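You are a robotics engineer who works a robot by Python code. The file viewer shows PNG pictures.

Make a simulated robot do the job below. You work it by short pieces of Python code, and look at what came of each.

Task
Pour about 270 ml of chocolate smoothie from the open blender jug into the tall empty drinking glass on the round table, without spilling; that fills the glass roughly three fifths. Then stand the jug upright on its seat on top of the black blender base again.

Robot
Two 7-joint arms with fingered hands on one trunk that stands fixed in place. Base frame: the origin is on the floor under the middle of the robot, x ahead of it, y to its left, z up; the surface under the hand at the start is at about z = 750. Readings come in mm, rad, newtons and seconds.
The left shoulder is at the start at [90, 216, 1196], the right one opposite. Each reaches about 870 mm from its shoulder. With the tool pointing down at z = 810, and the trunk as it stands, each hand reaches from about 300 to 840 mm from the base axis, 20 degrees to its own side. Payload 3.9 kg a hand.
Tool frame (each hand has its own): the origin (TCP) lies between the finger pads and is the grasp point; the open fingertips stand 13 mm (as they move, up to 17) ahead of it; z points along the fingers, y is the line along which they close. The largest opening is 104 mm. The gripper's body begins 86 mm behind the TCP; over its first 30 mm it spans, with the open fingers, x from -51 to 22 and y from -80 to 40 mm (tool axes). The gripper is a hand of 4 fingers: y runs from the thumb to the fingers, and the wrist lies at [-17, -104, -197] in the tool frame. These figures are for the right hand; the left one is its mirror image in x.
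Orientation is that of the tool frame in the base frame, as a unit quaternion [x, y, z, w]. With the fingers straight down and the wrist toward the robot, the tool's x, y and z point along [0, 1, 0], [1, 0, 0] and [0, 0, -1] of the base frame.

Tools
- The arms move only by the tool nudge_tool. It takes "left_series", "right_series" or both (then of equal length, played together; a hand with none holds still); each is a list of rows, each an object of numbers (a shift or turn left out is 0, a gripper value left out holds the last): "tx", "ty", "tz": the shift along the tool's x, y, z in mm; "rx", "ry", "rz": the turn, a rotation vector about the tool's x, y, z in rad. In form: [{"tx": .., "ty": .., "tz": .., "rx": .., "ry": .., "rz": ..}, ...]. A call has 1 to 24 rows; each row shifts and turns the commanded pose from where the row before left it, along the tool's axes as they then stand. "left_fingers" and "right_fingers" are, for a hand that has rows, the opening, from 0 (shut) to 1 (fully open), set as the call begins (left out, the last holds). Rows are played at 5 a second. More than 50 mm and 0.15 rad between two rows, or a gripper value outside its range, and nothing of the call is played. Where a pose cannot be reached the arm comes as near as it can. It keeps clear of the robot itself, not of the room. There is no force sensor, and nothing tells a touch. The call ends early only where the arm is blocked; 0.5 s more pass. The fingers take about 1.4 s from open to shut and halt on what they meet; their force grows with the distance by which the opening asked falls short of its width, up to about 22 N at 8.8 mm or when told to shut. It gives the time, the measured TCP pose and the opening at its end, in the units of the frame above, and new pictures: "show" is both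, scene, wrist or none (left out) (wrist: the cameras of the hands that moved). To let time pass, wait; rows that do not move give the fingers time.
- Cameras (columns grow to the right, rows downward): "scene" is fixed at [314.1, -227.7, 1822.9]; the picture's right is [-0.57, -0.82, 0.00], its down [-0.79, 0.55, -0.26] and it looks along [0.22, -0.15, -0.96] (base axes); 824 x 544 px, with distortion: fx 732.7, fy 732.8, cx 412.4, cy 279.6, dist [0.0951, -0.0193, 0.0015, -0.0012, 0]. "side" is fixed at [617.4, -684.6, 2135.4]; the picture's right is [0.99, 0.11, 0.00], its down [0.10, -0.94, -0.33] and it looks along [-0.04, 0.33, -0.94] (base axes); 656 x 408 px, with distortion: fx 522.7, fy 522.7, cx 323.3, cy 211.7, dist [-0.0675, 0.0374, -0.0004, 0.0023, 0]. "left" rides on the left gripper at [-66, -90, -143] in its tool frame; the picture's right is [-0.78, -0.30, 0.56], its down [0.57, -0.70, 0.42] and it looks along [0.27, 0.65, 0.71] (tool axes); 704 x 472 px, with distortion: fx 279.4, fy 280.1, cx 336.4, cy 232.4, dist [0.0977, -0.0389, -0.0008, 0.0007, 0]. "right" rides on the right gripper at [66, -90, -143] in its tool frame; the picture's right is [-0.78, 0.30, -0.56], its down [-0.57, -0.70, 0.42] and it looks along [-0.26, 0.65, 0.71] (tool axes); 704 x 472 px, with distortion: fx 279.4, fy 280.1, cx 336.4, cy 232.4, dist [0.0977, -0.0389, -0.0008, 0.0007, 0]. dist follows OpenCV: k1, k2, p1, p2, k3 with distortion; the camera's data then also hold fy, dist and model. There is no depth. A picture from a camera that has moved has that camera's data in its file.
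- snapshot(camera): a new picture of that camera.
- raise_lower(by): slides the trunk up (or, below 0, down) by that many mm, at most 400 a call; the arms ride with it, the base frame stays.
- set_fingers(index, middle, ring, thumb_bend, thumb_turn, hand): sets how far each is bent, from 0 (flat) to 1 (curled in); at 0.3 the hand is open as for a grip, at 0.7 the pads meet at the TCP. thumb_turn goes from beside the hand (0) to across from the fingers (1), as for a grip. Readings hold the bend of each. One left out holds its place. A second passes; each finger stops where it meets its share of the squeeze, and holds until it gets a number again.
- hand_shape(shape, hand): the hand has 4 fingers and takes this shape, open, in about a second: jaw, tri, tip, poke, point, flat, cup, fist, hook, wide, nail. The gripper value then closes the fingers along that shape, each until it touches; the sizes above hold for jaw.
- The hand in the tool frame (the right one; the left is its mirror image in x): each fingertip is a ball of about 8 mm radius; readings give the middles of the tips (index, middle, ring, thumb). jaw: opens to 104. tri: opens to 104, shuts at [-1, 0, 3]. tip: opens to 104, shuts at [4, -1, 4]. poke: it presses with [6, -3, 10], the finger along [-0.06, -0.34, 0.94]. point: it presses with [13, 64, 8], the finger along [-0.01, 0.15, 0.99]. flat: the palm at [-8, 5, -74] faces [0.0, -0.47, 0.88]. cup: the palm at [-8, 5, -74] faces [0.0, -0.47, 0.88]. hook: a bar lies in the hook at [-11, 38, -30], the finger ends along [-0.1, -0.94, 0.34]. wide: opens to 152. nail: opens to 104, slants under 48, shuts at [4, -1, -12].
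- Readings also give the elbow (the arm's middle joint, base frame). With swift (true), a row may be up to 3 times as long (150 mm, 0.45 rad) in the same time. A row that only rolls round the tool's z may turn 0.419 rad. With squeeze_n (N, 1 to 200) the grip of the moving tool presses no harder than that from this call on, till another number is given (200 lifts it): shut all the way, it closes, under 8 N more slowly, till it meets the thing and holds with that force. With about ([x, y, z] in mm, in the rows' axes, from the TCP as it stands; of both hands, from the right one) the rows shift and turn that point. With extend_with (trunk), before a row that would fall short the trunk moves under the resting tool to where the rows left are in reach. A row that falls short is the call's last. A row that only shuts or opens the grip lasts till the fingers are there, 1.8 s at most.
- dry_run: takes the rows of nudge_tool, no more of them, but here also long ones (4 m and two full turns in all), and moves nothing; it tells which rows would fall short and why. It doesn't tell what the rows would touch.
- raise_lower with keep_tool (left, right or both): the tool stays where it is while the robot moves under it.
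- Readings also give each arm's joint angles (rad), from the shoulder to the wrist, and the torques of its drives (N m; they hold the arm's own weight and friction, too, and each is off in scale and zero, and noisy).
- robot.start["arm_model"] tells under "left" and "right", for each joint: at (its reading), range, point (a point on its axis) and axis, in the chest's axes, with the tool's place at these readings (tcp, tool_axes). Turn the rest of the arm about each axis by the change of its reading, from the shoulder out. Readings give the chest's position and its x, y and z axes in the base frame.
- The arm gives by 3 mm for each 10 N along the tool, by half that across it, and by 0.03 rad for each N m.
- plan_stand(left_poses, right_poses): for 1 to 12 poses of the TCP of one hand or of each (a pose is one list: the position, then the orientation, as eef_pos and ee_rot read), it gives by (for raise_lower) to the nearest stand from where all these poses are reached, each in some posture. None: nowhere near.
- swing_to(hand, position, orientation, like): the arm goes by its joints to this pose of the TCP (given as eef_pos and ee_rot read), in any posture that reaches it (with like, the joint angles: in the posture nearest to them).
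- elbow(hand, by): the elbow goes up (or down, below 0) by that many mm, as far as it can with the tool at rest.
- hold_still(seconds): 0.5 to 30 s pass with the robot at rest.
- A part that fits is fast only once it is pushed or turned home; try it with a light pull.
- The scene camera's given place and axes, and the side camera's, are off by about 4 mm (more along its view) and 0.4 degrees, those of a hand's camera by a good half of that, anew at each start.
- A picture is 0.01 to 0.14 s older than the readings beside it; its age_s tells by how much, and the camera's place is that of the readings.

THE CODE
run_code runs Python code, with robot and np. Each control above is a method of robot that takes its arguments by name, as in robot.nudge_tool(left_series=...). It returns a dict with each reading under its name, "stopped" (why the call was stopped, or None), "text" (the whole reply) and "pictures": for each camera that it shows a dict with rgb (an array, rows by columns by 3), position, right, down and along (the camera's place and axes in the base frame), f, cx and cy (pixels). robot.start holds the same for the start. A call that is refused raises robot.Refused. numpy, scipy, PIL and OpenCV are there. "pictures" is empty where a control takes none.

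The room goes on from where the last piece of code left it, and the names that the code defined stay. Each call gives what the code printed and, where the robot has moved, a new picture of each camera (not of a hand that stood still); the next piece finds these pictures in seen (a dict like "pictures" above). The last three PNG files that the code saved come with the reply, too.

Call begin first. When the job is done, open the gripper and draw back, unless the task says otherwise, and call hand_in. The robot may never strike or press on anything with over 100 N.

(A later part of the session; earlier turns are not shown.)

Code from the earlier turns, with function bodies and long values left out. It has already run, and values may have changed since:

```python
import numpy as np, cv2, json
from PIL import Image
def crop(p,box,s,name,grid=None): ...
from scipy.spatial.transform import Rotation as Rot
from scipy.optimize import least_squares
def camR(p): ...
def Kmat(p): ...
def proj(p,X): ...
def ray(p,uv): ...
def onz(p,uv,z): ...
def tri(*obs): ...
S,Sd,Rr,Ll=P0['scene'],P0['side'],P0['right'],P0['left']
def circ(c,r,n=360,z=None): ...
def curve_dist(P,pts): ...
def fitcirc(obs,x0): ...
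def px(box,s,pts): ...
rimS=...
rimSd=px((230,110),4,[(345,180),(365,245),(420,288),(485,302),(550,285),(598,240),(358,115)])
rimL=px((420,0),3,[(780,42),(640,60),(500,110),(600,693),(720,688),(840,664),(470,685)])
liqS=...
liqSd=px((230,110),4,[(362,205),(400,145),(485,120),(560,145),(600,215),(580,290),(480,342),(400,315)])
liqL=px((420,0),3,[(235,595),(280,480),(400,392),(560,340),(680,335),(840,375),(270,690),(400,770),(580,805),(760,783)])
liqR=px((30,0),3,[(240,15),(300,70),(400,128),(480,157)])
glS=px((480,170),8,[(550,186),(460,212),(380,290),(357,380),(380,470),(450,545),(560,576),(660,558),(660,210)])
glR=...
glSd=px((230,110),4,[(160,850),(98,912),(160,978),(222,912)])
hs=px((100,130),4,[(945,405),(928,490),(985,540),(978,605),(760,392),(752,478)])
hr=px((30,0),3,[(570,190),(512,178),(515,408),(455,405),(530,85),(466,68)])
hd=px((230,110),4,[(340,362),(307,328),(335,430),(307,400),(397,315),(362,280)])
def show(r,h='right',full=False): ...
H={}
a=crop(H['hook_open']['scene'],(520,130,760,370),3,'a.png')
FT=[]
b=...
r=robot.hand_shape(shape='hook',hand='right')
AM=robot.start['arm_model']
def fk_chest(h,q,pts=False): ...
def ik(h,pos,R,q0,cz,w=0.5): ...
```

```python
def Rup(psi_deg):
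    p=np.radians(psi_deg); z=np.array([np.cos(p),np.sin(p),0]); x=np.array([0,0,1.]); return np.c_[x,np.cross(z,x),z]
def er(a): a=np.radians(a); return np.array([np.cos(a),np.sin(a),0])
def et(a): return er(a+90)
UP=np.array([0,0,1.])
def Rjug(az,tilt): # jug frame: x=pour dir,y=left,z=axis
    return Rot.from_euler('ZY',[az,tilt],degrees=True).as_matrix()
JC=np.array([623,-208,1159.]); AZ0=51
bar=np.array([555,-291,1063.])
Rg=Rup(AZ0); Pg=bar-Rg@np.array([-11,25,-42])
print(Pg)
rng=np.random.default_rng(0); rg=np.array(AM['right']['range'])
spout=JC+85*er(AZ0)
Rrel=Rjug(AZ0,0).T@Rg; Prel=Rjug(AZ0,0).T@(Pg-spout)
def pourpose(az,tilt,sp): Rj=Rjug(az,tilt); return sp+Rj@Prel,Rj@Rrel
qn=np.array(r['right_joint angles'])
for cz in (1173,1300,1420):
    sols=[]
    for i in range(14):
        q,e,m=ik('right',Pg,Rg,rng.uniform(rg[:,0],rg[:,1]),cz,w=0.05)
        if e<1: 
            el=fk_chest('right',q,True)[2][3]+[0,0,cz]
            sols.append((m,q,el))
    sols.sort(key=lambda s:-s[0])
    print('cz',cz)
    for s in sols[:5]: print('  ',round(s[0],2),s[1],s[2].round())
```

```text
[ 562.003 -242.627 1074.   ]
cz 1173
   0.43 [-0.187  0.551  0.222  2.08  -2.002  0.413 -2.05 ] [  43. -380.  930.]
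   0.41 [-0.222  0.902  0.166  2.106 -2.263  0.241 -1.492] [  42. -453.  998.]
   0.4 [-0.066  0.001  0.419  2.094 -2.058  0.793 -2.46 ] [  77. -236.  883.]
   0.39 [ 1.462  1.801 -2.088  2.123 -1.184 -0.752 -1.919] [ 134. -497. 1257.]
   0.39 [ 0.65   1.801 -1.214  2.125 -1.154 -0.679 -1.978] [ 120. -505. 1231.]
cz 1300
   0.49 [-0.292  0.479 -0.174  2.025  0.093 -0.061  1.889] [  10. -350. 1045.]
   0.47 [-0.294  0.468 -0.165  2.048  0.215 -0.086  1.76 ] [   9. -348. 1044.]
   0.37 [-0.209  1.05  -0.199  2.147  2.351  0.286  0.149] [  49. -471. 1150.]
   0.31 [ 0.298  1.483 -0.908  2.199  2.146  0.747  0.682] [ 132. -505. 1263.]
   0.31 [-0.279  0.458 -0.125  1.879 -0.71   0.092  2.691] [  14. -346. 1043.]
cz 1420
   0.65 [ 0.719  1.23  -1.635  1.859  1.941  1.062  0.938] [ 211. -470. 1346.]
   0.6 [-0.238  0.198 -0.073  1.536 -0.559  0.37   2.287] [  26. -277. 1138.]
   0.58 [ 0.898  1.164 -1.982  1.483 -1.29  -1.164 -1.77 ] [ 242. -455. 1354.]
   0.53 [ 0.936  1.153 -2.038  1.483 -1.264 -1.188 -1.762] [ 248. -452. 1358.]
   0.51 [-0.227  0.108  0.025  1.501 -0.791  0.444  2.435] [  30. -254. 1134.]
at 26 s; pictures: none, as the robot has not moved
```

```python
GL=np.array([484.5,-573.4,904.])
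def path_for(az):
    L=[]
    sp1=spout+[0,0,40]; L.append(pourpose(AZ0,0,sp1))
    sp2=GL-12*er(az)+[0,0,200]
    for s in np.linspace(0,1,7)[1:]: L.append(pourpose(AZ0+(az-AZ0)*s,0,sp1+(sp2-sp1)*s))
    for t,h in ((10,160),(20,120),(30,70),(40,30),(50,20),(60,15)): L.append(pourpose(az,t,GL-12*er(az)+[0,0,h]))
    return L
def ik2(h,pos,R,q0,cz):
    rg=np.array(AM[h]['range']); mid=rg.mean(1); half=(rg[:,1]-rg[:,0])/2; pc=np.array(pos)-np.array([0,0,cz]); q0=np.clip(q0,rg[:,0]+1e-3,rg[:,1]-1e-3)
    def f(q):
        p,Rt=fk_chest(h,q)
        return np.r_[p-pc,300*Rot.from_matrix(Rt@R.T).as_rotvec(),1.0*(q-q0),0.6*((q-mid)/half)**5]
    s=least_squares(f,q0,bounds=(rg[:,0],rg[:,1]),max_nfev=40)
    return s.x,np.linalg.norm(s.fun[:6]),np.minimum(s.x-rg[:,0],rg[:,1]-s.x).min()
for cz,q0 in ((1300,[0.298,1.483,-0.908,2.199,2.146,0.747,0.682]),(1420,[0.719,1.23,-1.635,1.859,1.941,1.062,0.938]),(1420,[-0.238,0.198,-0.073,1.536,-0.559,0.37,2.287]),(1420,[0.898,1.164,-1.982,1.483,-1.29,-1.164,-1.77]),(1300,[-0.292,0.479,-0.174,2.025,0.093,-0.061,1.889])):
    for az in (51,20,-10,-45,-80):
        q=np.array(q0); es=[];ms=[];dq=[]
        for P,R in path_for(az):
            q2,e,m=ik2('right',P,R,q,cz); dq.append(np.abs(q2-q).max()); q=q2; es.append(e);ms.append(m)
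        print(cz,az,'err',round(max(es),1),'marg',round(min(ms),2),'dq',round(max(dq),2),q,(fk_chest('right',q,True)[2][3]+[0,0,cz]).round())
```

```text
1300 51 err 0.0 marg 0.23 dq 0.6 [ 0.029  2.073 -1.281  1.619  1.114  0.566  1.564] [  78. -490. 1414.]
1300 20 err 0.0 marg 0.13 dq 0.31 [-0.295  2.427 -0.858  2.195  2.733  0.522  0.635] [ 121. -432. 1494.]
1300 -10 err 105.5 marg 0.0 dq 0.87 [ 1.56   2.467 -2.566  2.482  2.862  1.062 -0.099] [ -59. -461. 1371.]
1300 -45 err 1.5 marg 0.0 dq 0.54 [-0.062 -0.097  0.324  2.349  2.204  1.901 -1.452] [  80. -205. 1010.]
1300 -80 err 0.8 marg 0.0 dq 0.52 [ 0.677 -0.31   0.734  1.71   1.609  2.007 -1.012] [ 256. -132. 1088.]
1420 51 err 40.9 marg 0.19 dq 1.88 [-0.543  1.238 -0.102  1.077 -0.324  0.503  2.286] [  -5. -491. 1335.]
1420 20 err 0.0 marg 0.05 dq 0.47 [ 0.474  1.943 -1.581  1.955  2.813  0.546  0.18 ] [  83. -502. 1500.]
1420 -10 err 21.8 marg 0.0 dq 1.27 [-0.362 -0.322  0.745  2.211  2.862  0.977 -2.024] [  -4. -148. 1148.]
1420 -45 err 0.0 marg 0.01 dq 0.3 [-0.211  0.144  0.182  2.061  2.494  1.816 -1.005] [  34. -270. 1135.]
1420 -80 err 0.0 marg 0.0 dq 0.67 [ 0.535 -0.218  0.704  1.448  1.874  1.913 -0.71 ] [ 233. -164. 1182.]
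1420 51 err 40.9 marg 0.19 dq 2.26 [-0.477  1.037  0.196  0.992 -0.878  0.653  2.526] [ -10. -471. 1290.]
1420 20 err 0.0 marg 0.21 dq 0.26 [-0.944  1.032  0.131  1.825 -0.077 -0.386  2.23 ] [-102. -452. 1344.]
1420 -10 err 11.3 marg 0.0 dq 1.1 [-0.577  0.088  0.207  2.075 -0.447 -1.067  1.809] [ -72. -245. 1164.]
1420 -45 err 0.0 marg 0.0 dq 1.04 [-0.192 -0.069  0.277  2.086  2.328  1.691 -1.138] [  42. -211. 1131.]
1420 -80 err 0.1 marg 0.0 dq 1.49 [ 0.541 -0.225  0.716  1.449  1.863  1.906 -0.713] [ 234. -162. 1183.]
1420 51 err 49.2 marg 0.0 dq 0.77 [ 0.97   1.601 -2.354  0.986 -2.098 -0.738 -1.295] [ 155. -503. 1440.]
1420 20 err 0.0 marg 0.48 dq 0.35 [ 0.389  1.923 -1.754  1.733 -0.941 -0.532 -2.328] [  78. -504. 1493.]
1420 -10 err 0.0 marg 0.2 dq 0.27 [ 0.372  1.811 -1.63   2.2   -0.01  -1.131 -2.801] [  93. -510. 1464.]
1420 -45 err 0.0 marg 0.0 dq 0.38 [ 0.023  1.063 -0.723  2.025  0.331 -1.954 -2.982] [  98. -466. 1263.]
1420 -80 err 55.3 marg 0.0 dq 0.81 [ 0.535  0.24  -0.206  0.879 -0.15  -2.007 -3.002] [ 252. -269. 1193.]
1300 51 err 0.0 marg 0.07 dq 0.63 [-1.086  1.487  0.312  1.348 -0.124  0.477  2.368] [ -24. -500. 1322.]
1300 20 err 0.0 marg 0.0 dq 0.31 [-1.127  0.949  0.544  2.162  0.467 -0.617  1.722] [-138. -433. 1254.]
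1300 -10 err 9.9 marg 0.0 dq 1.45 [-0.576  0.274  0.266  2.388 -0.246 -1.424  1.747] [ -75. -298. 1056.]
1300 -45 err 52.4 marg 0.0 dq 1.28 [-0.018 -0.139  0.146  2.037 -0.998 -1.848  2.009] [  94. -187. 1013.]
1300 -80 err 70.7 marg 0.0 dq 1.23 [ 0.717 -0.294  0.729  1.316 -1.375 -1.993  2.526] [ 265. -134. 1095.]
at 26 s; pictures: none, as the robot has not moved
```

```python
print('wall',onz(Sd,(250,128),0),onz(Sd,(620,170),0),'pole',onz(Sd,(428,2),600),onz(Sd,(428,2),1000))
r=robot.raise_lower(by=220); show(r,full=True)
cz=r['chest position'][2]
Pt=np.array([470,-380,1300.]); Rt=Rup(45)
q,e,m=ik2('right',Pt,Rt,np.array([0.898,1.5,-1.982,1.8,-1.29,-1.164,-1.77]),cz); print(q,e,m,fk_chest('right',q,True)[2][3]+[0,0,cz])
def quat(R): return Rot.from_matrix(R).as_quat().tolist()
try:
    r=robot.swing_to(hand='right',position=Pt.tolist(),orientation=quat(Rt),like=q.tolist()); show(r,full=True)
except robot.Refused as e: print('refused',e)
```

```text
wall [156.639 432.384   0.   ] [1849.347  405.562    0.   ] pole [852.86  705.384 600.   ] [ 791.519  343.268 1000.   ]
t 29.3 stopped None right pos [360.9, -488.6, 1405.3] rot [0.707, 0.707, -0.001, 0.0] w 39.9
   bend [0.6, 0.53, 0.58, 0.76, 0.14] tips [[9.6, 32.7, -15.7], [-10.7, 37.4, -10.0], [-32.9, 31.9, -14.6], [50.1, 48.0, -41.3]]
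   q [-0.01, 1.143, 1.014, 2.183, 1.461, -2.011, 0.262] tau [6.19, 13.01, 4.91, 0.12, -0.55, 0.84, 0.03] elbow [83.9, -497.2, 1292.8] chest [0.2, 0.4, 1390.1]
[ 0.907  2.264 -1.676  2.159 -1.605 -0.785 -1.413] 0.0099375324208566 0.30132415957973135 [  18.246 -472.096 1526.83 ]
t 34.2 stopped None right pos [471.0, -379.2, 1299.2] rot [0.653, 0.27, 0.653, -0.273] w 40.0
   bend [0.6, 0.53, 0.58, 0.76, 0.14] tips [[9.6, 32.7, -15.7], [-11.9, 37.8, -10.7], [-32.9, 31.9, -14.6], [50.1, 48.0, -41.3]]
   q [0.815, 2.255, -1.602, 2.155, -1.581, -0.815, -1.414] tau [4.57, 8.87, 5.92, -1.76, 0.54, -0.92, -0.19] elbow [26.3, -472.4, 1530.0] chest [0.0, 0.0, 1392.2]
at 34 s; pictures: scene, right, left, side
```

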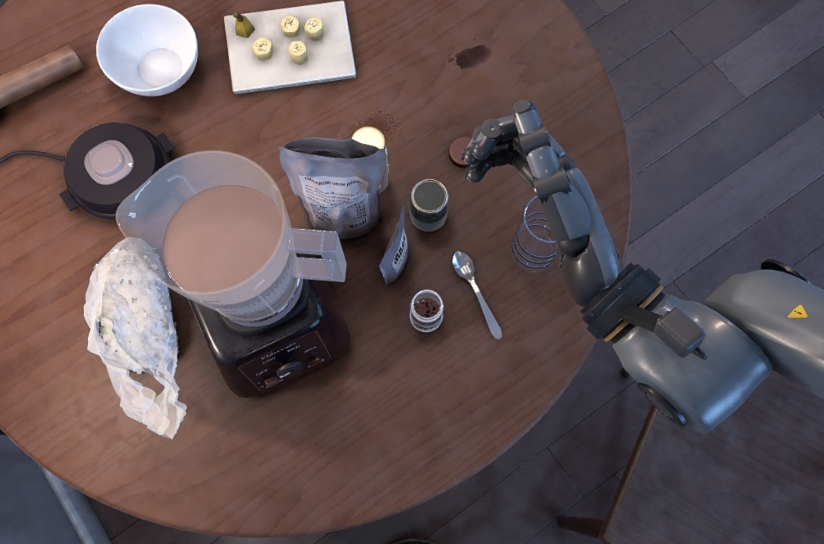

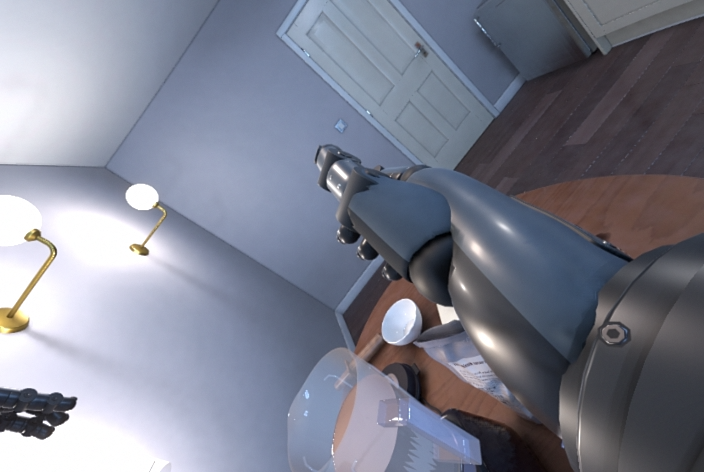

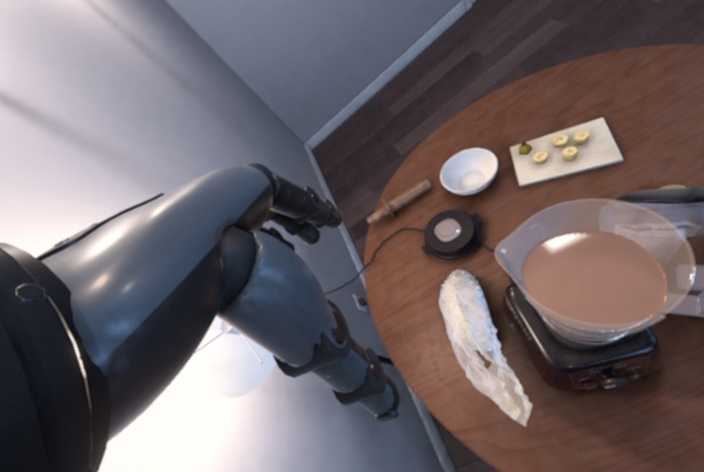

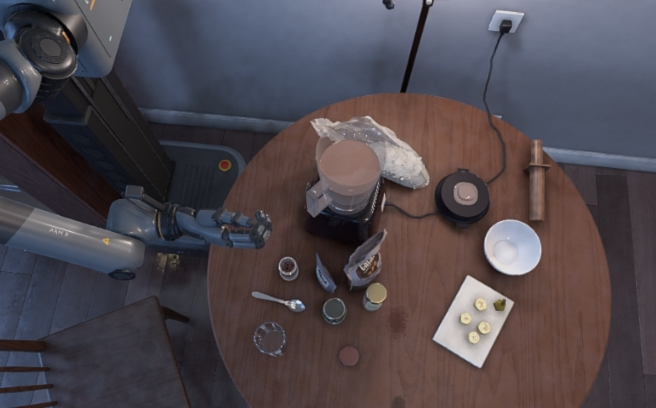

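```python
def pose(r,h='right'): return np.array(r[h+'_eef_pos'],float),Rot.from_quat(r[h+'_ee_rot']).as_matrix()
CMD={'right':(Pt.copy(),Rt.copy()),'left':pose(r,'left')}
def rows_between(P,R,targets,step=25,astep=0.1):
    rows=[]
    for P1,R1 in targets:
        P1=np.array(P1,float); rv=Rot.from_matrix(R.T@R1).as_rotvec()
        n=max(1,int(np.ceil(max(np.linalg.norm(P1-P)/step,np.linalg.norm(rv)/astep)-1e-9)))
        Pa,Ra=P.copy(),R.copy()
        for i in range(1,n+1):
            Pn=Pa+(P1-Pa)*i/n; Rn=Ra@Rot.from_rotvec(rv*i/n).as_matrix()
            t=R.T@(Pn-P); w=Rot.from_matrix(R.T@Rn).as_rotvec()
            rows.append(dict(tx=float(t[0]),ty=float(t[1]),tz=float(t[2]),rx=float(w[0]),ry=float(w[1]),rz=float(w[2])))
            P,R=Pn,Rn
    return rows,P,R
def go(h,targets,step=25,astep=0.1,quiet=False,**kw):
    global r
    rows,P,R=rows_between(*CMD[h],targets,step,astep)
    for i in range(0,len(rows),24):
        r=robot.nudge_tool(**{h+'_series':rows[i:i+24]},**kw)
        if r['stopped']:
            print('STOPPED',r['stopped']); print(r['text'][:600]); CMD[h]=pose(r,h); return r
    CMD[h]=(P,R); Pm,Rm=pose(r,h)
    if not quiet: print(h,'t',r['t'],'pos',Pm,'err',Pm-P,'rot err deg',np.degrees(Rot.from_matrix(Rm@R.T).as_rotvec()),'q',r[h+'_joint angles'],'cz',r['chest position'][2])
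    return r
def dry(h,targets,step=25,astep=0.1):
    rows,P,R=rows_between(*CMD[h],targets,step,astep)
    d=robot.dry_run(**{h+'_series':rows}); print(len(rows),d['text'][:900])
def snap(c): return robot.snapshot(camera=c)['pictures'][c]
def rectify(p,O,A,B,ar,br,s,grid=10):
    a=np.arange(ar[0],ar[1],1/s); b=np.arange(br[1],br[0],-1/s)
    aa,bb=np.meshgrid(a,b); X=O+aa.reshape(-1,1)*A+bb.reshape(-1,1)*B
    uv=proj(p,X).reshape(len(b),len(a),2).astype(np.float32)
    im=cv2.remap(p['rgb'],uv[...,0],uv[...,1],cv2.INTER_CUBIC)
    ov=im.copy()
    for g in range(int(np.ceil(ar[0]/grid))*grid,int(ar[1]),grid):
        X_=int((g-ar[0])*s); cv2.line(ov,(X_,0),(X_,im.shape[0]),(255,255,0),1)
    for g in range(int(np.ceil(br[0]/grid))*grid,int(br[1]),grid):
        Y_=int((br[1]-g)*s); cv2.line(ov,(0,Y_),(im.shape[1],Y_),(255,255,0),1)
    im=cv2.addWeighted(ov,0.18,im,0.82,0)
    for g in range(int(np.ceil(ar[0]/(2*grid)))*2*grid,int(ar[1]),2*grid): cv2.putText(im,str(g),(int((g-ar[0])*s)-10,12),0,0.4,(255,255,0),1)
    for g in range(int(np.ceil(br[0]/(2*grid)))*2*grid,int(br[1]),2*grid): cv2.putText(im,str(g),(2,int((br[1]-g)*s)+4),0,0.4,(255,255,0),1)
    return im
def gam(im,g=0.65): return (255*(im/255.)**g).astype(np.uint8)
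Pv=np.array([500,-330,1380.])
Rv=Rup(45); c=Pv+Rv@np.array([0,30,-35]); d=S['position']-c; d/=np.linalg.norm(d)
Rv=Rot.align_vectors([d],[UP])[0].as_matrix()@Rv
dry('right',[(Pv,Rv)])
go('right',[(Pv,Rv)])
def prof(r,x=11):
    p=snap('scene'); P,R=pose(r)
    im=gam(rectify(p,P+R[:,0]*x,R[:,1],R[:,2],(-70,110),(-140,30),4))
    for t in r['right_fingertips'][:3]:
        cv2.circle(im,(int((t[1]+70)*4),int((30-t[2])*4)),32,(0,255,0),1)
    return im
ims=[]
r=robot.set_fingers(thumb_bend=0.3,thumb_turn=0.0,hand='right'); r=robot.hold_still(seconds=1); show(r); ims.append(prof(r))
r=robot.nudge_tool(right_series=[{}]*3,right_fingers=1.0); show(r); ims.append(prof(r))
Image.fromarray(np.hstack(ims)).save('a.png')
```

```text
5 every row is in reach
right fingertips at the last pose, as now bent (base frame): [[506.0, -359.0, 1403.0], [521.0, -364.0, 1388.0], [521.0, -371.0, 1365.0], [483.0, -375.0, 1445.0]]
right t 35.7 pos [ 499.1 -329.8 1380.2] err [-0.9  0.2  0.2] rot err deg [ 0.084 -0.039 -0.104] q [0.909, 2.162, -1.525, 2.169, -1.457, -0.993, -1.902] cz 1392.2
t 38.0 stopped None right pos [500.2, -330.3, 1379.5] rot [0.554, 0.411, 0.715, -0.112] w 117.3
   bend [0.6, 0.53, 0.58, 0.35, 0.0] tips [[9.6, 32.7, -15.7], [-11.9, 37.8, -10.7], [-32.9, 31.9, -14.6], [108.7, -28.0, -80.2]]
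t 38.9 stopped None right pos [500.2, -330.3, 1379.5] rot [0.554, 0.411, 0.715, -0.112] w 40.2
   bend [0.6, 0.53, 0.58, 0.76, 0.13] tips [[9.6, 32.7, -15.7], [-11.9, 37.8, -10.7], [-32.9, 31.9, -14.6], [52.0, 46.5, -41.1]]
at 39 s; pictures: scene, right, side, a.png
```

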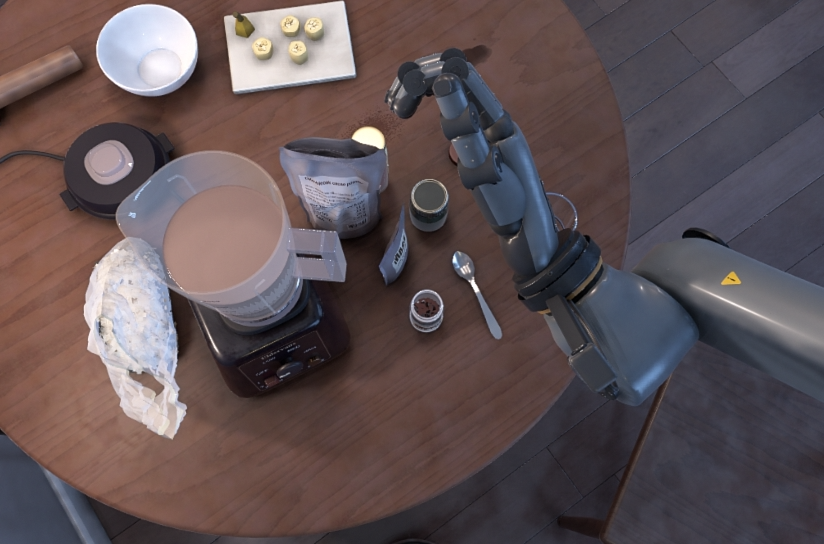

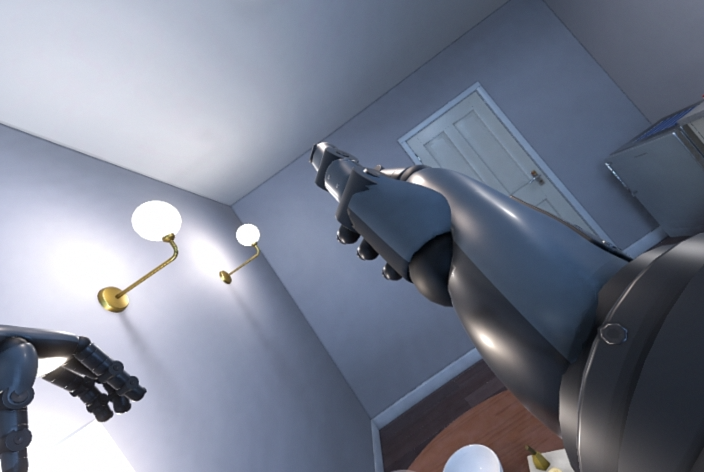

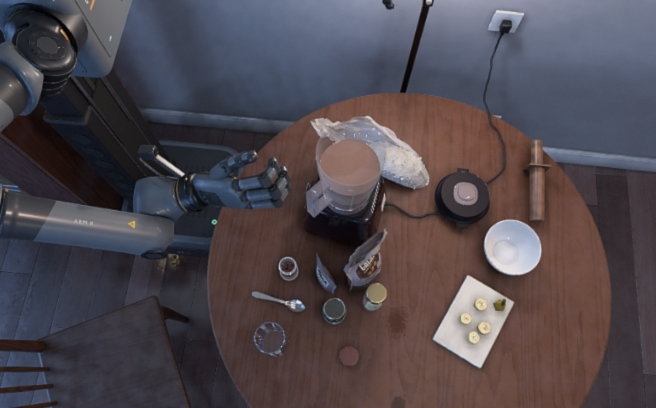

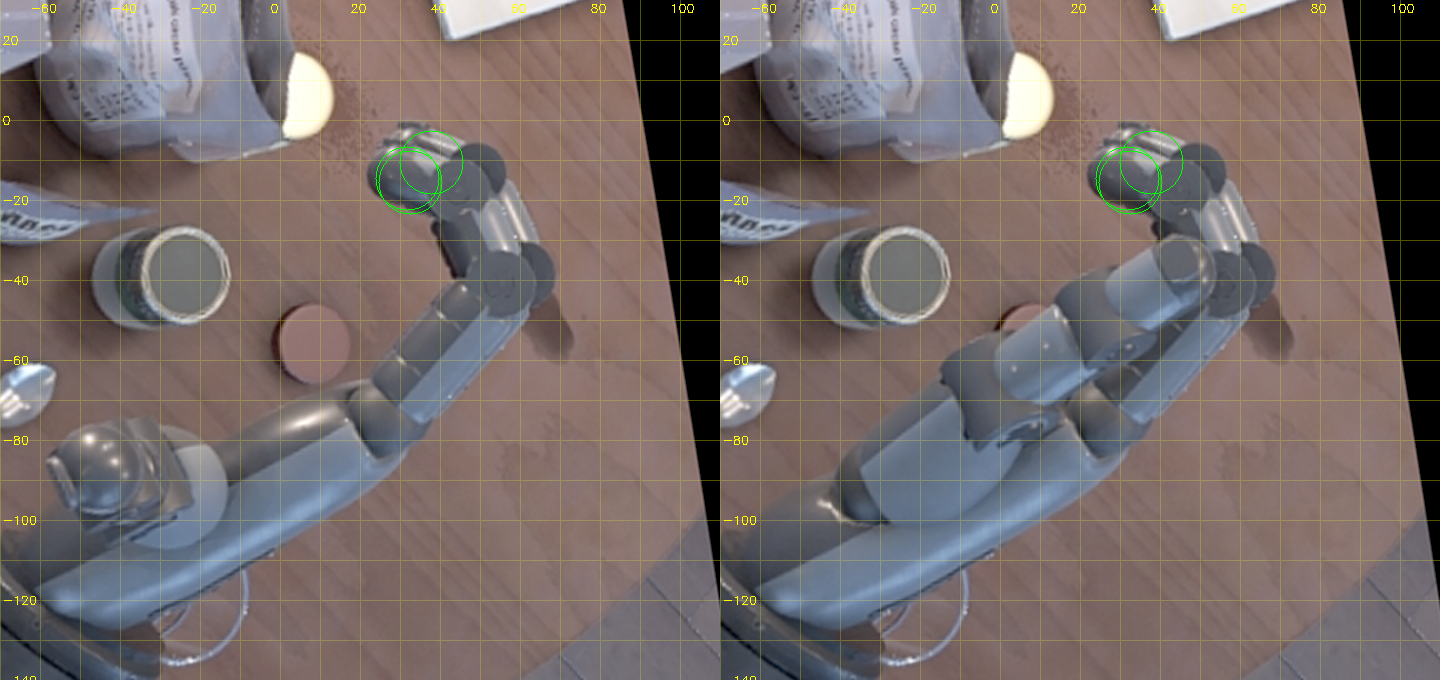

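```python
U=np.array([0,0.883,0.469]); N=np.array([0,-0.469,0.883]); PALM=np.array([0,5,-74.])
def un(t): t=np.array(t,float); return np.array([t[...,0],(t-PALM)@U,(t-PALM)@N]).T
def prof2(r,x=5,ub=3):
    p=snap('scene'); P,R=pose(r); s=4
    im=gam(rectify(p,P+R@(PALM+[x,0,0]),R@U,R@N,(-40,80),(-30,75),s))
    f=lambda u,n:(int((u+40)*s),int((75-n)*s))
    for t in un(r['right_fingertips'][:3]): cv2.circle(im,f(t[1],t[2]),32,(0,255,0),1)
    cv2.rectangle(im,f(ub-11,0),f(ub+11,12),(255,0,0),1); cv2.circle(im,f(ub,112),65*s,(255,0,0),1)
    return im
ims=[]
for o in (0.85,0.7,0.55,0.4,0.2,0.0):
    r=robot.nudge_tool(right_series=[{}]*3,right_fingers=o); th=r['right_fingertips'][3]
    r=robot.set_fingers(thumb_bend=0.3,thumb_turn=0.0,hand='right'); r=robot.hold_still(seconds=0.5)
    print(o,r['right_bend'],un(r['right_fingertips']).round(1).tolist(),th); ims.append(prof2(r))
Image.fromarray(np.vstack([np.hstack(ims[:3]),np.hstack(ims[3:])])).save('a.png')
```

```text
0.85 [0.71, 0.64, 0.69, 0.21, 0.0] [[10.5, 42.7, 38.4], [-11.0, 48.1, 42.6], [-31.8, 41.0, 40.5], [108.2, -29.1, 10.5]] [50.2, 48.6, -41.1]
0.7 [0.75, 0.73, 0.74, 0.35, 0.0] [[9.3, 35.6, 36.5], [-10.6, 40.0, 40.6], [-31.6, 33.3, 38.9], [108.2, -29.3, 10.3]] [51.2, 46.9, -40.3]
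0.55 [0.79, 0.77, 0.78, 0.35, 0.0] [[9.5, 28.2, 35.0], [-10.5, 31.1, 38.3], [-31.6, 26.0, 36.3], [108.1, -26.3, 11.4]] [51.7, 46.9, -41.8]
0.4 [0.84, 0.81, 0.82, 0.34, 0.0] [[9.4, 21.5, 31.3], [-10.8, 24.1, 35.2], [-31.6, 19.1, 32.0], [107.7, -24.7, 11.2]] [50.6, 48.0, -42.2]
0.2 [0.9, 0.88, 0.88, 0.34, 0.0] [[9.0, 14.2, 27.2], [-10.5, 14.9, 29.4], [-30.9, 11.0, 25.5], [107.2, -20.5, 10.1]] [47.4, 49.7, -41.5]
0.0 [1.0, 0.99, 0.97, 0.35, 0.0] [[9.0, 5.9, 16.6], [-11.2, 6.9, 17.6], [-31.4, 3.9, 15.2], [106.3, -13.9, 10.1]] [40.5, 51.4, -43.1]
at 58 s; pictures: scene, right, side, a.png
```

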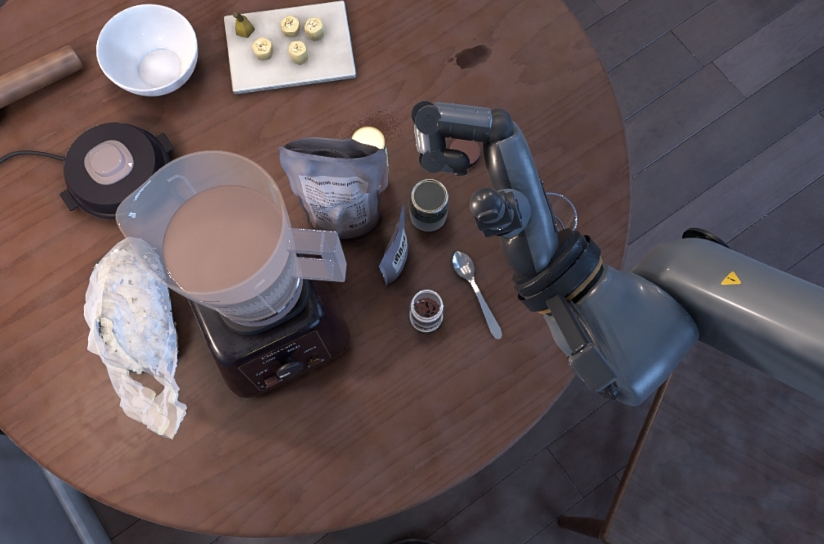

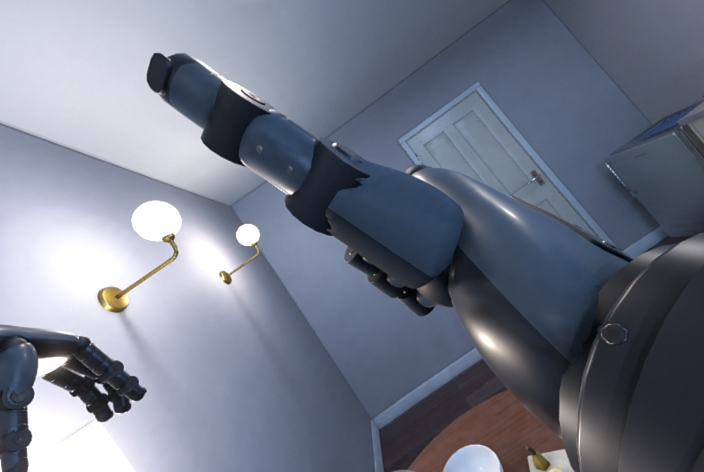

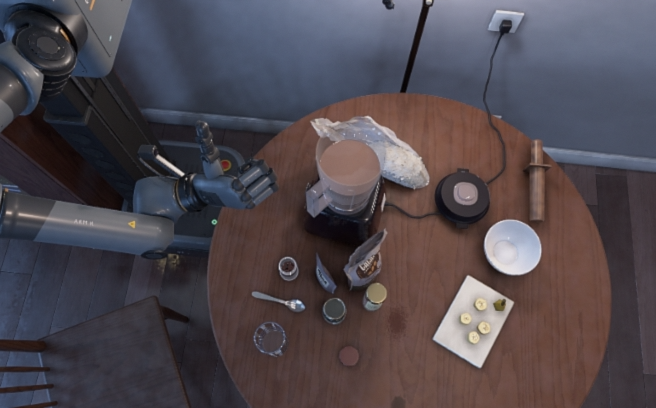

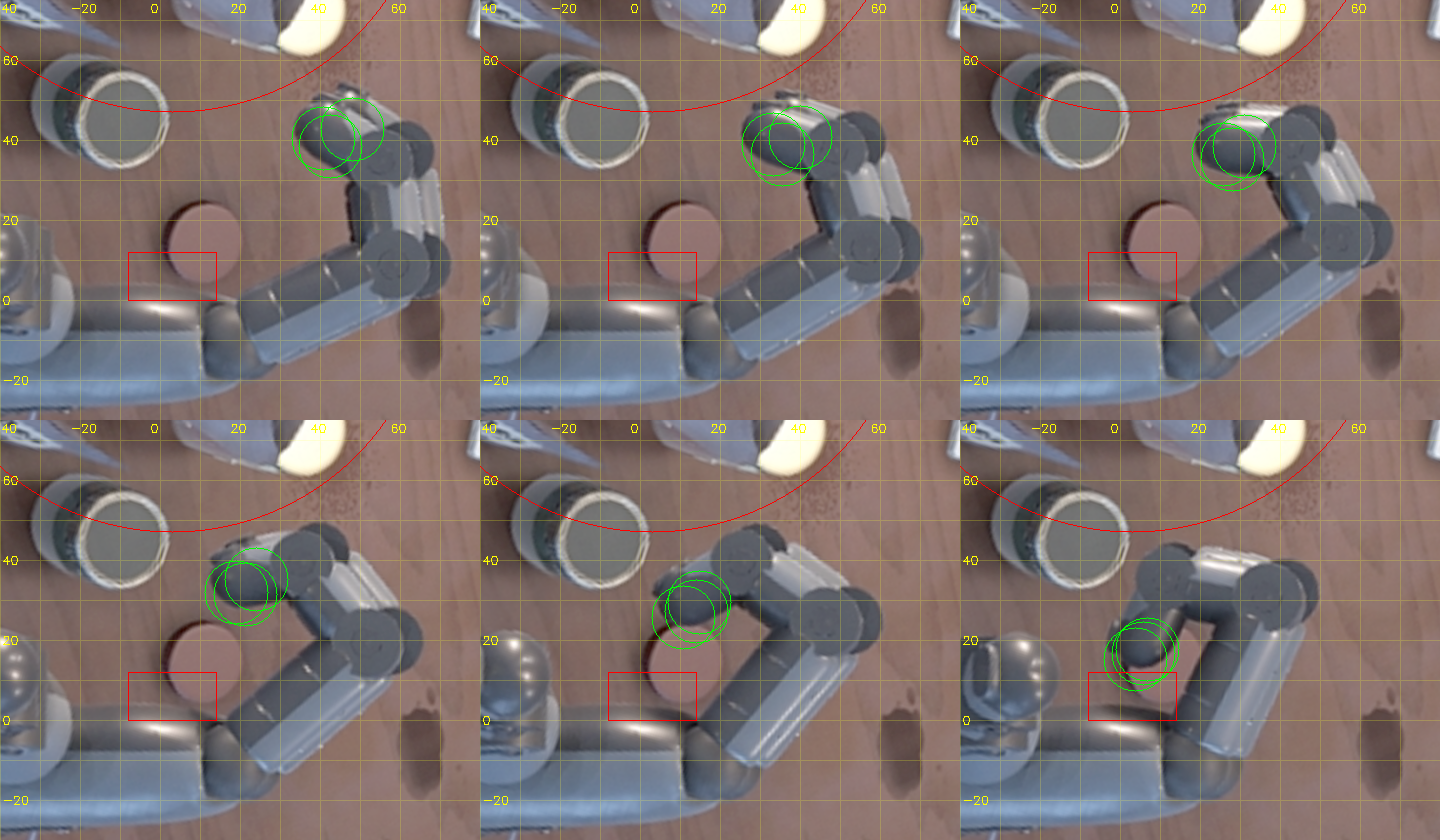

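```python
P_,R_=np.array([360.8,-487.8,1186.0]),Rot.from_quat([.707,.707,0,0]).as_matrix()
ims=[gam(rectify(H[k]['scene'],P_+R_@(PALM+7*N),R_@U,R_[:,0],(-80,80),(-70,90),4)) for k in ('hook_open','hook_shut')]
Image.fromarray(np.hstack(ims)).save('a.png')
print((R_.T@(S['position']-P_)-PALM)@np.array([[1,0,0],U,N]).T)
# from hook 0.7 with thumb aside, close by set_fingers
r=robot.nudge_tool(right_series=[{}]*3,right_fingers=1.0)
r=robot.set_fingers(thumb_bend=0.3,thumb_turn=0.0,hand='right')
print(r['right_bend'],un(r['right_fingertips']).round(1).tolist())
r=robot.set_fingers(index=1,middle=1,ring=1,hand='right'); print(r['t'],r['right_bend'],un(r['right_fingertips']).round(1).tolist())
ims=[prof2(r)]
for i in range(2):
    r=robot.hold_still(seconds=0.5); print(r['t'],r['right_bend'],un(r['right_fingertips']).round(1).tolist()); ims.append(prof2(r))
Image.fromarray(np.hstack(ims)).save('b.png')
```

```text
[ 260.1   -309.651 -472.793]
[0.6, 0.53, 0.58, 0.34, 0.0] [[9.4, 51.9, 37.9], [-10.5, 59.9, 40.3], [-32.5, 51.6, 39.2], [98.1, 7.9, 9.3]]
61.5 [0.8, 0.77, 0.79, 0.35, 0.0] [[7.8, 24.9, 41.2], [-11.4, 28.2, 45.9], [-30.6, 21.9, 41.3], [107.4, -32.8, 11.2]]
62.0 [0.87, 0.84, 0.85, 0.35, 0.0] [[7.6, 13.5, 36.0], [-10.7, 15.6, 41.2], [-29.5, 9.7, 36.4], [107.4, -32.8, 11.2]]
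62.5 [0.93, 0.91, 0.92, 0.35, 0.0] [[8.3, 4.9, 29.5], [-10.6, 5.7, 33.4], [-29.8, 1.6, 27.3], [107.4, -32.8, 11.2]]
at 62 s; pictures: scene, right, side, a.png, b.png
```

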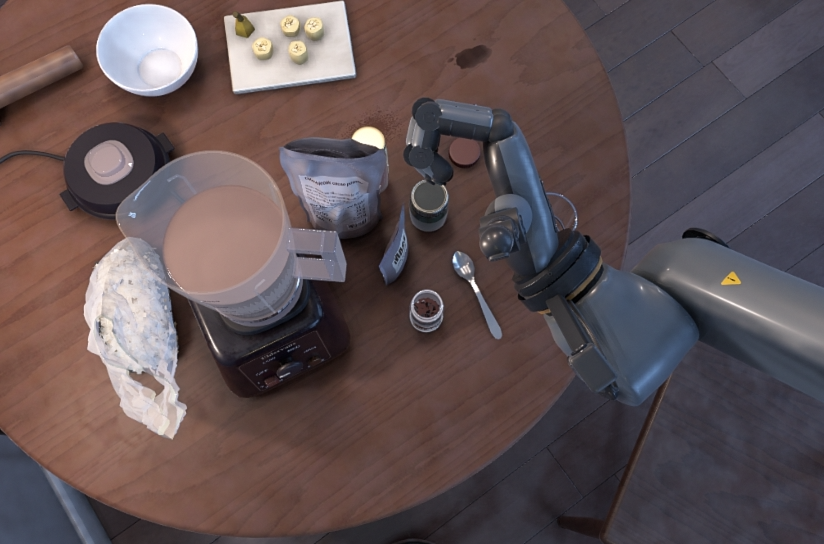

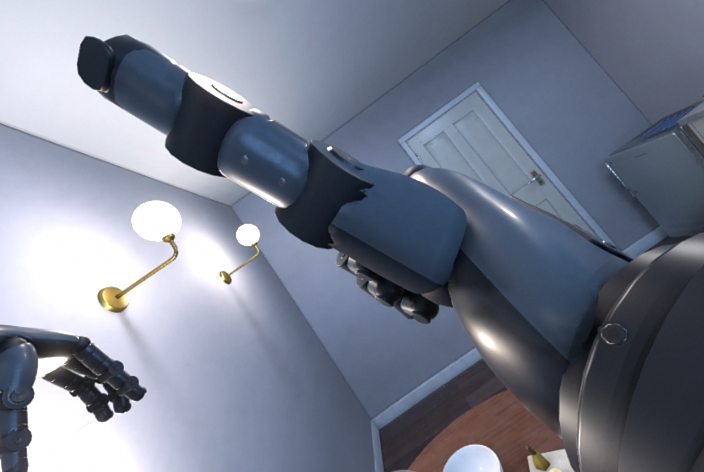

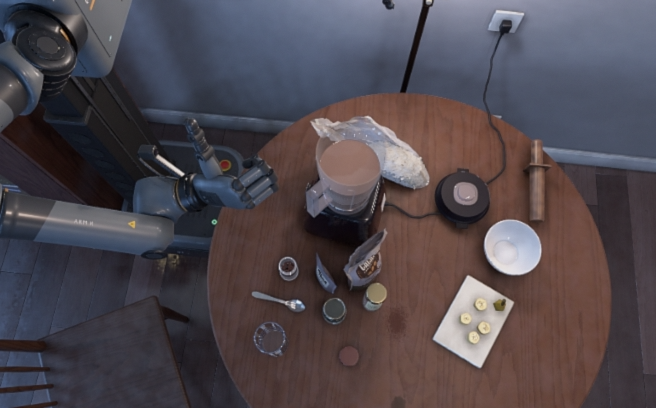

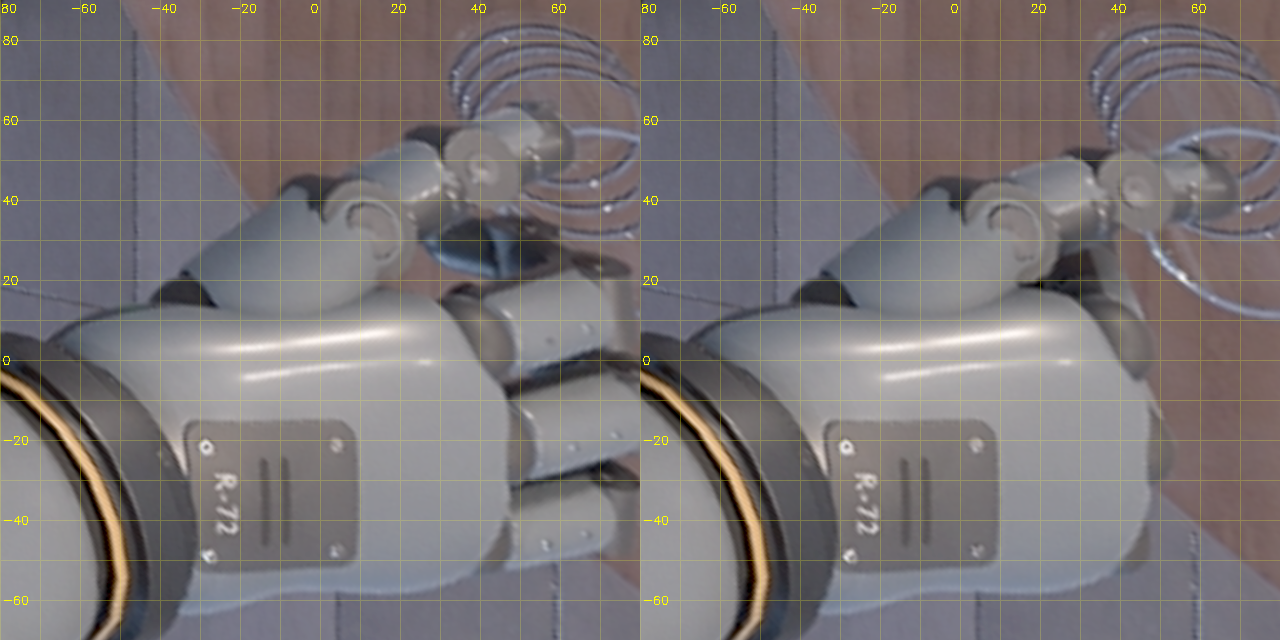

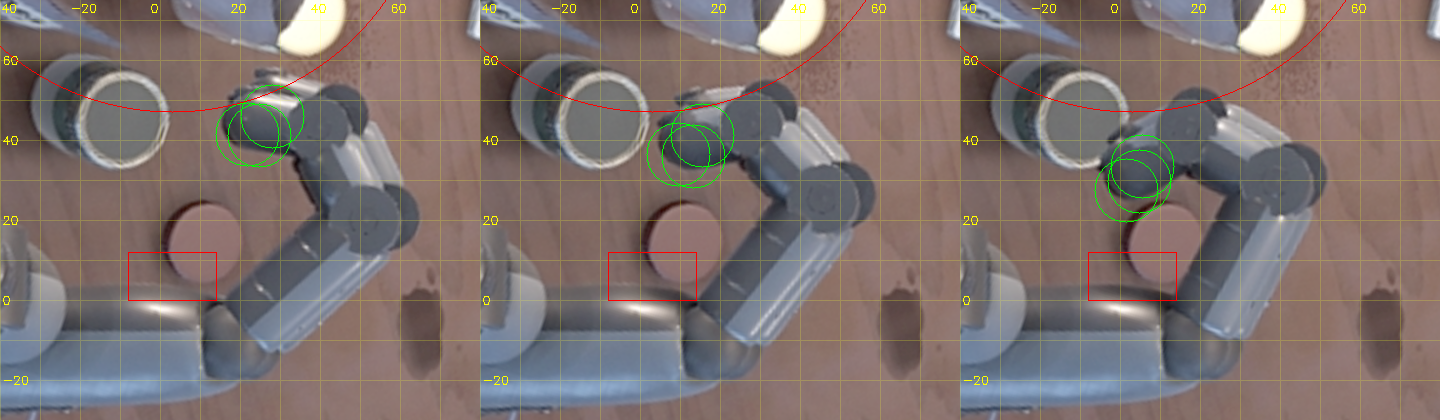

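```python
r=robot.hold_still(seconds=1.5); print(r['right_bend'],un(r['right_fingertips']).round(1).tolist())
r=robot.nudge_tool(right_series=[{}]*3,right_fingers=0.6)
r=robot.set_fingers(thumb_bend=0.3,thumb_turn=0.0,hand='right'); r=robot.hold_still(seconds=1); print(r['right_bend'],un(r['right_fingertips']).round(1).tolist())
AZ0=50.5; HB=np.array([548.3,-298,1082.])
def grasp_pose(back=0,dz=0,ub=3,az=None,HB_=None):
    az=AZ0 if az is None else az; hb=HB if HB_ is None else HB_
    R=Rup(az-np.degrees(np.arctan2(0.469,0.883)))
    return hb-back*er(az)+dz*UP-R@(PALM+ub*U),R
T=[grasp_pose(110,220),grasp_pose(110,80)]
dry('right',T+[grasp_pose(80,0),grasp_pose(0,0)])
go('right',T)
V=[snap('right')]
go('right',[grasp_pose(110,0)]); V.append(snap('right'))
Image.fromarray(np.hstack([v['rgb'] for v in V])).save('a.png')
```

```text
[1.0, 1.0, 1.0, 0.35, 0.0] [[7.8, -0.7, 20.9], [-11.0, -2.5, 22.0], [-30.1, -7.1, 18.6], [107.4, -32.8, 11.2]]
[0.78, 0.76, 0.77, 0.35, 0.0] [[8.9, 29.5, 36.3], [-10.5, 34.6, 39.4], [-30.9, 26.9, 36.4], [107.1, -32.8, 10.9]]
21 every row is in reach
right fingertips at the last pose, as now bent (base frame): [[592.0, -287.0, 1091.0], [598.0, -287.0, 1071.0], [590.0, -285.0, 1051.0], [528.0, -267.0, 1190.0]]
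right t 70.8 pos [ 542.4 -348.3 1162.2] err [-0.056 -0.296  0.2  ] rot err deg [-0.175  0.048 -0.017] q [0.766, 1.548, -1.752, 1.976, -0.887, -1.3, -2.147] cz 1397.4
right t 72.0 pos [ 542.4 -348.6 1080.4] err [-0.056 -0.596 -1.6  ] rot err deg [-0.048 -0.175  0.079] q [0.674, 1.33, -1.766, 1.721, -0.934, -1.356, -2.058] cz 1397.4
at 72 s; pictures: scene, right, side, a.png
```

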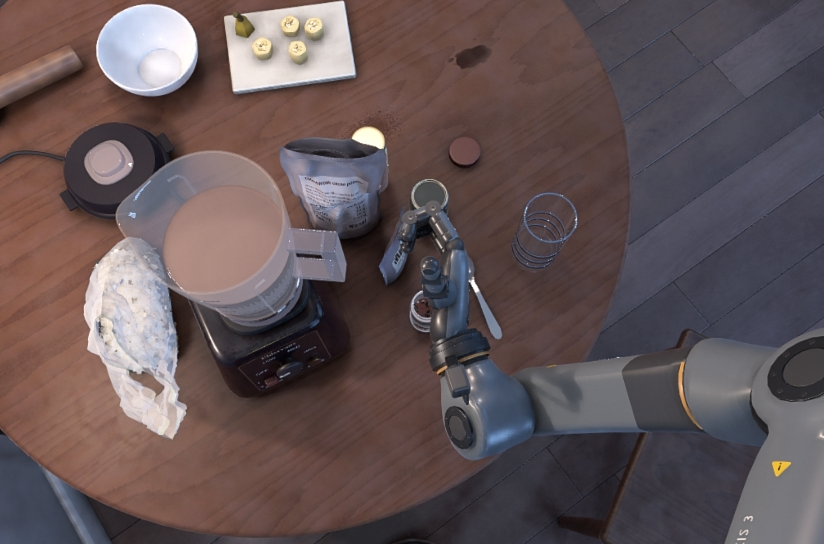

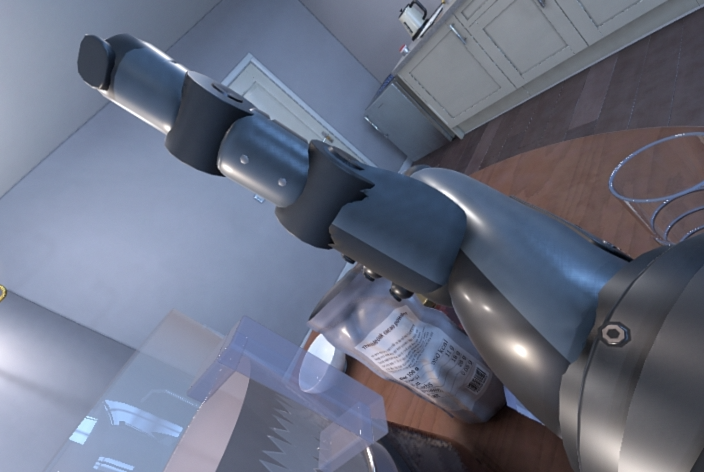

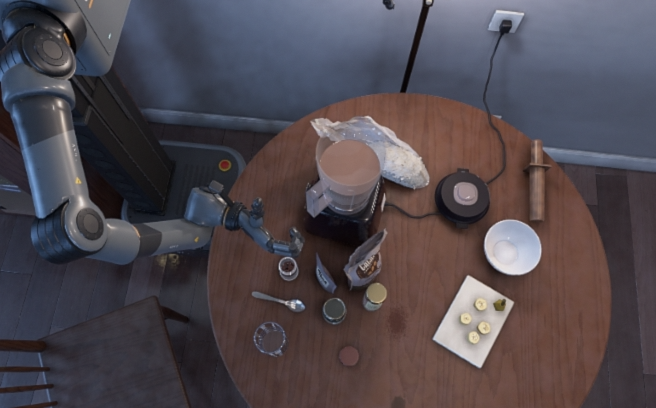

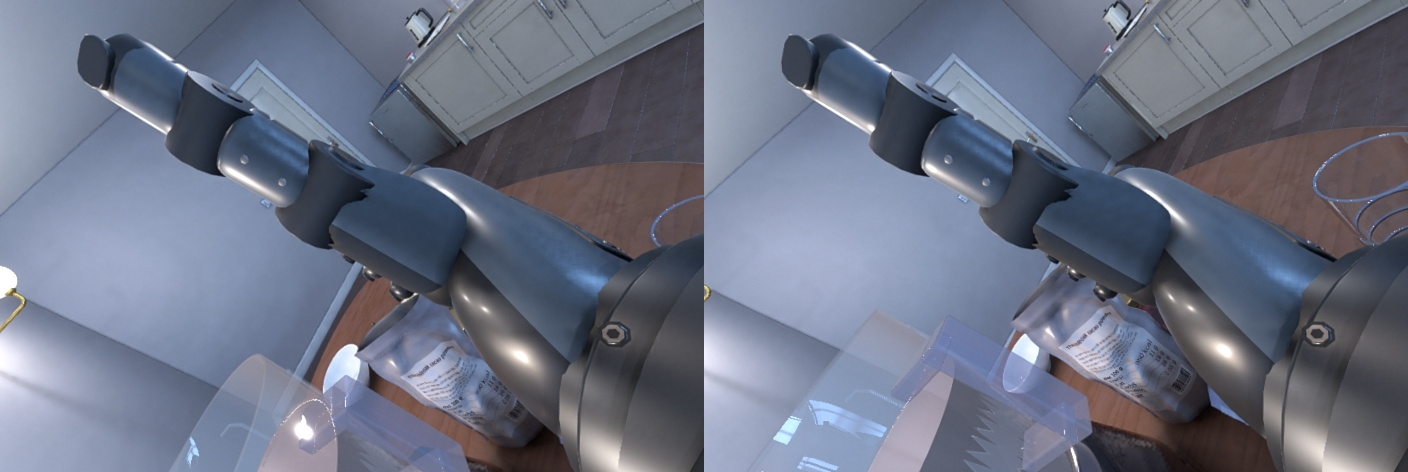

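```python
def handle_edges(hb=(548.3,-298),az=50.5,zt=1117.5,zb=1009,w=11,t=12,L=46,ts=12):
    o=np.array([hb[0],hb[1],0.]); a,b=er(az),et(az); E=[]
    for s in (-w,w):
        for poly in ([(L,zt),(0,zt),(0,zb),(L+6,zb)],[(L,zt-ts),(t,zt-ts),(t,zb+ts),(L+6,zb+ts)]):
            pts=[o+a*n+b*s+UP*z for n,z in poly]; E+=[(pts[i],pts[i+1]) for i in range(3)]
    for n,z in ((0,zt),(0,zb),(t,zt-ts),(t,zb+ts)): E.append((o+a*n-b*w+UP*z,o+a*n+b*w+UP*z))
    return E
def overlay(p,box,s,E=(),curves=(),g=0.8,grid=20):
    c=gam(crop(p,box,s,'tmp.jpg',grid),g).copy()
    def dr(X,col):
        uv=(proj(p,X)-np.array(box[:2])+0.5)*s-0.5
        cv2.polylines(c,[np.round(uv*16).astype(np.int32)],False,col,1,cv2.LINE_AA,4)
    for A,B in E: dr(np.linspace(A,B,8),(0,255,0))
    for X in curves: dr(np.vstack([X,X[:1]]),(255,0,0))
    return c
def save(im,n): Image.fromarray(im).save(n)
go('right',[grasp_pose(70,0)]); V.append(snap('right'))
E=handle_edges()
save(np.hstack([overlay(V[1],(170,300,410,472),4),overlay(V[1],(170,300,410,472),4,E)]),'a.png')
save(np.hstack([overlay(V[2],(170,250,430,472),3),overlay(V[2],(170,250,430,472),3,E)]),'b.png')
save(np.hstack([overlay(Rr,(150,10,240,150),7),overlay(Rr,(150,10,240,150),7,E)]),'c.png')
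```

```text
right t 73.0 pos [ 567.4 -317.2 1083.3] err [-0.499 -0.061  1.3  ] rot err deg [-0.064 -0.095  0.063] q [0.7, 1.244, -1.733, 1.693, -0.878, -1.349, -2.135] cz 1398.1
at 73 s; pictures: scene, right, side, a.png, b.png, c.png
```

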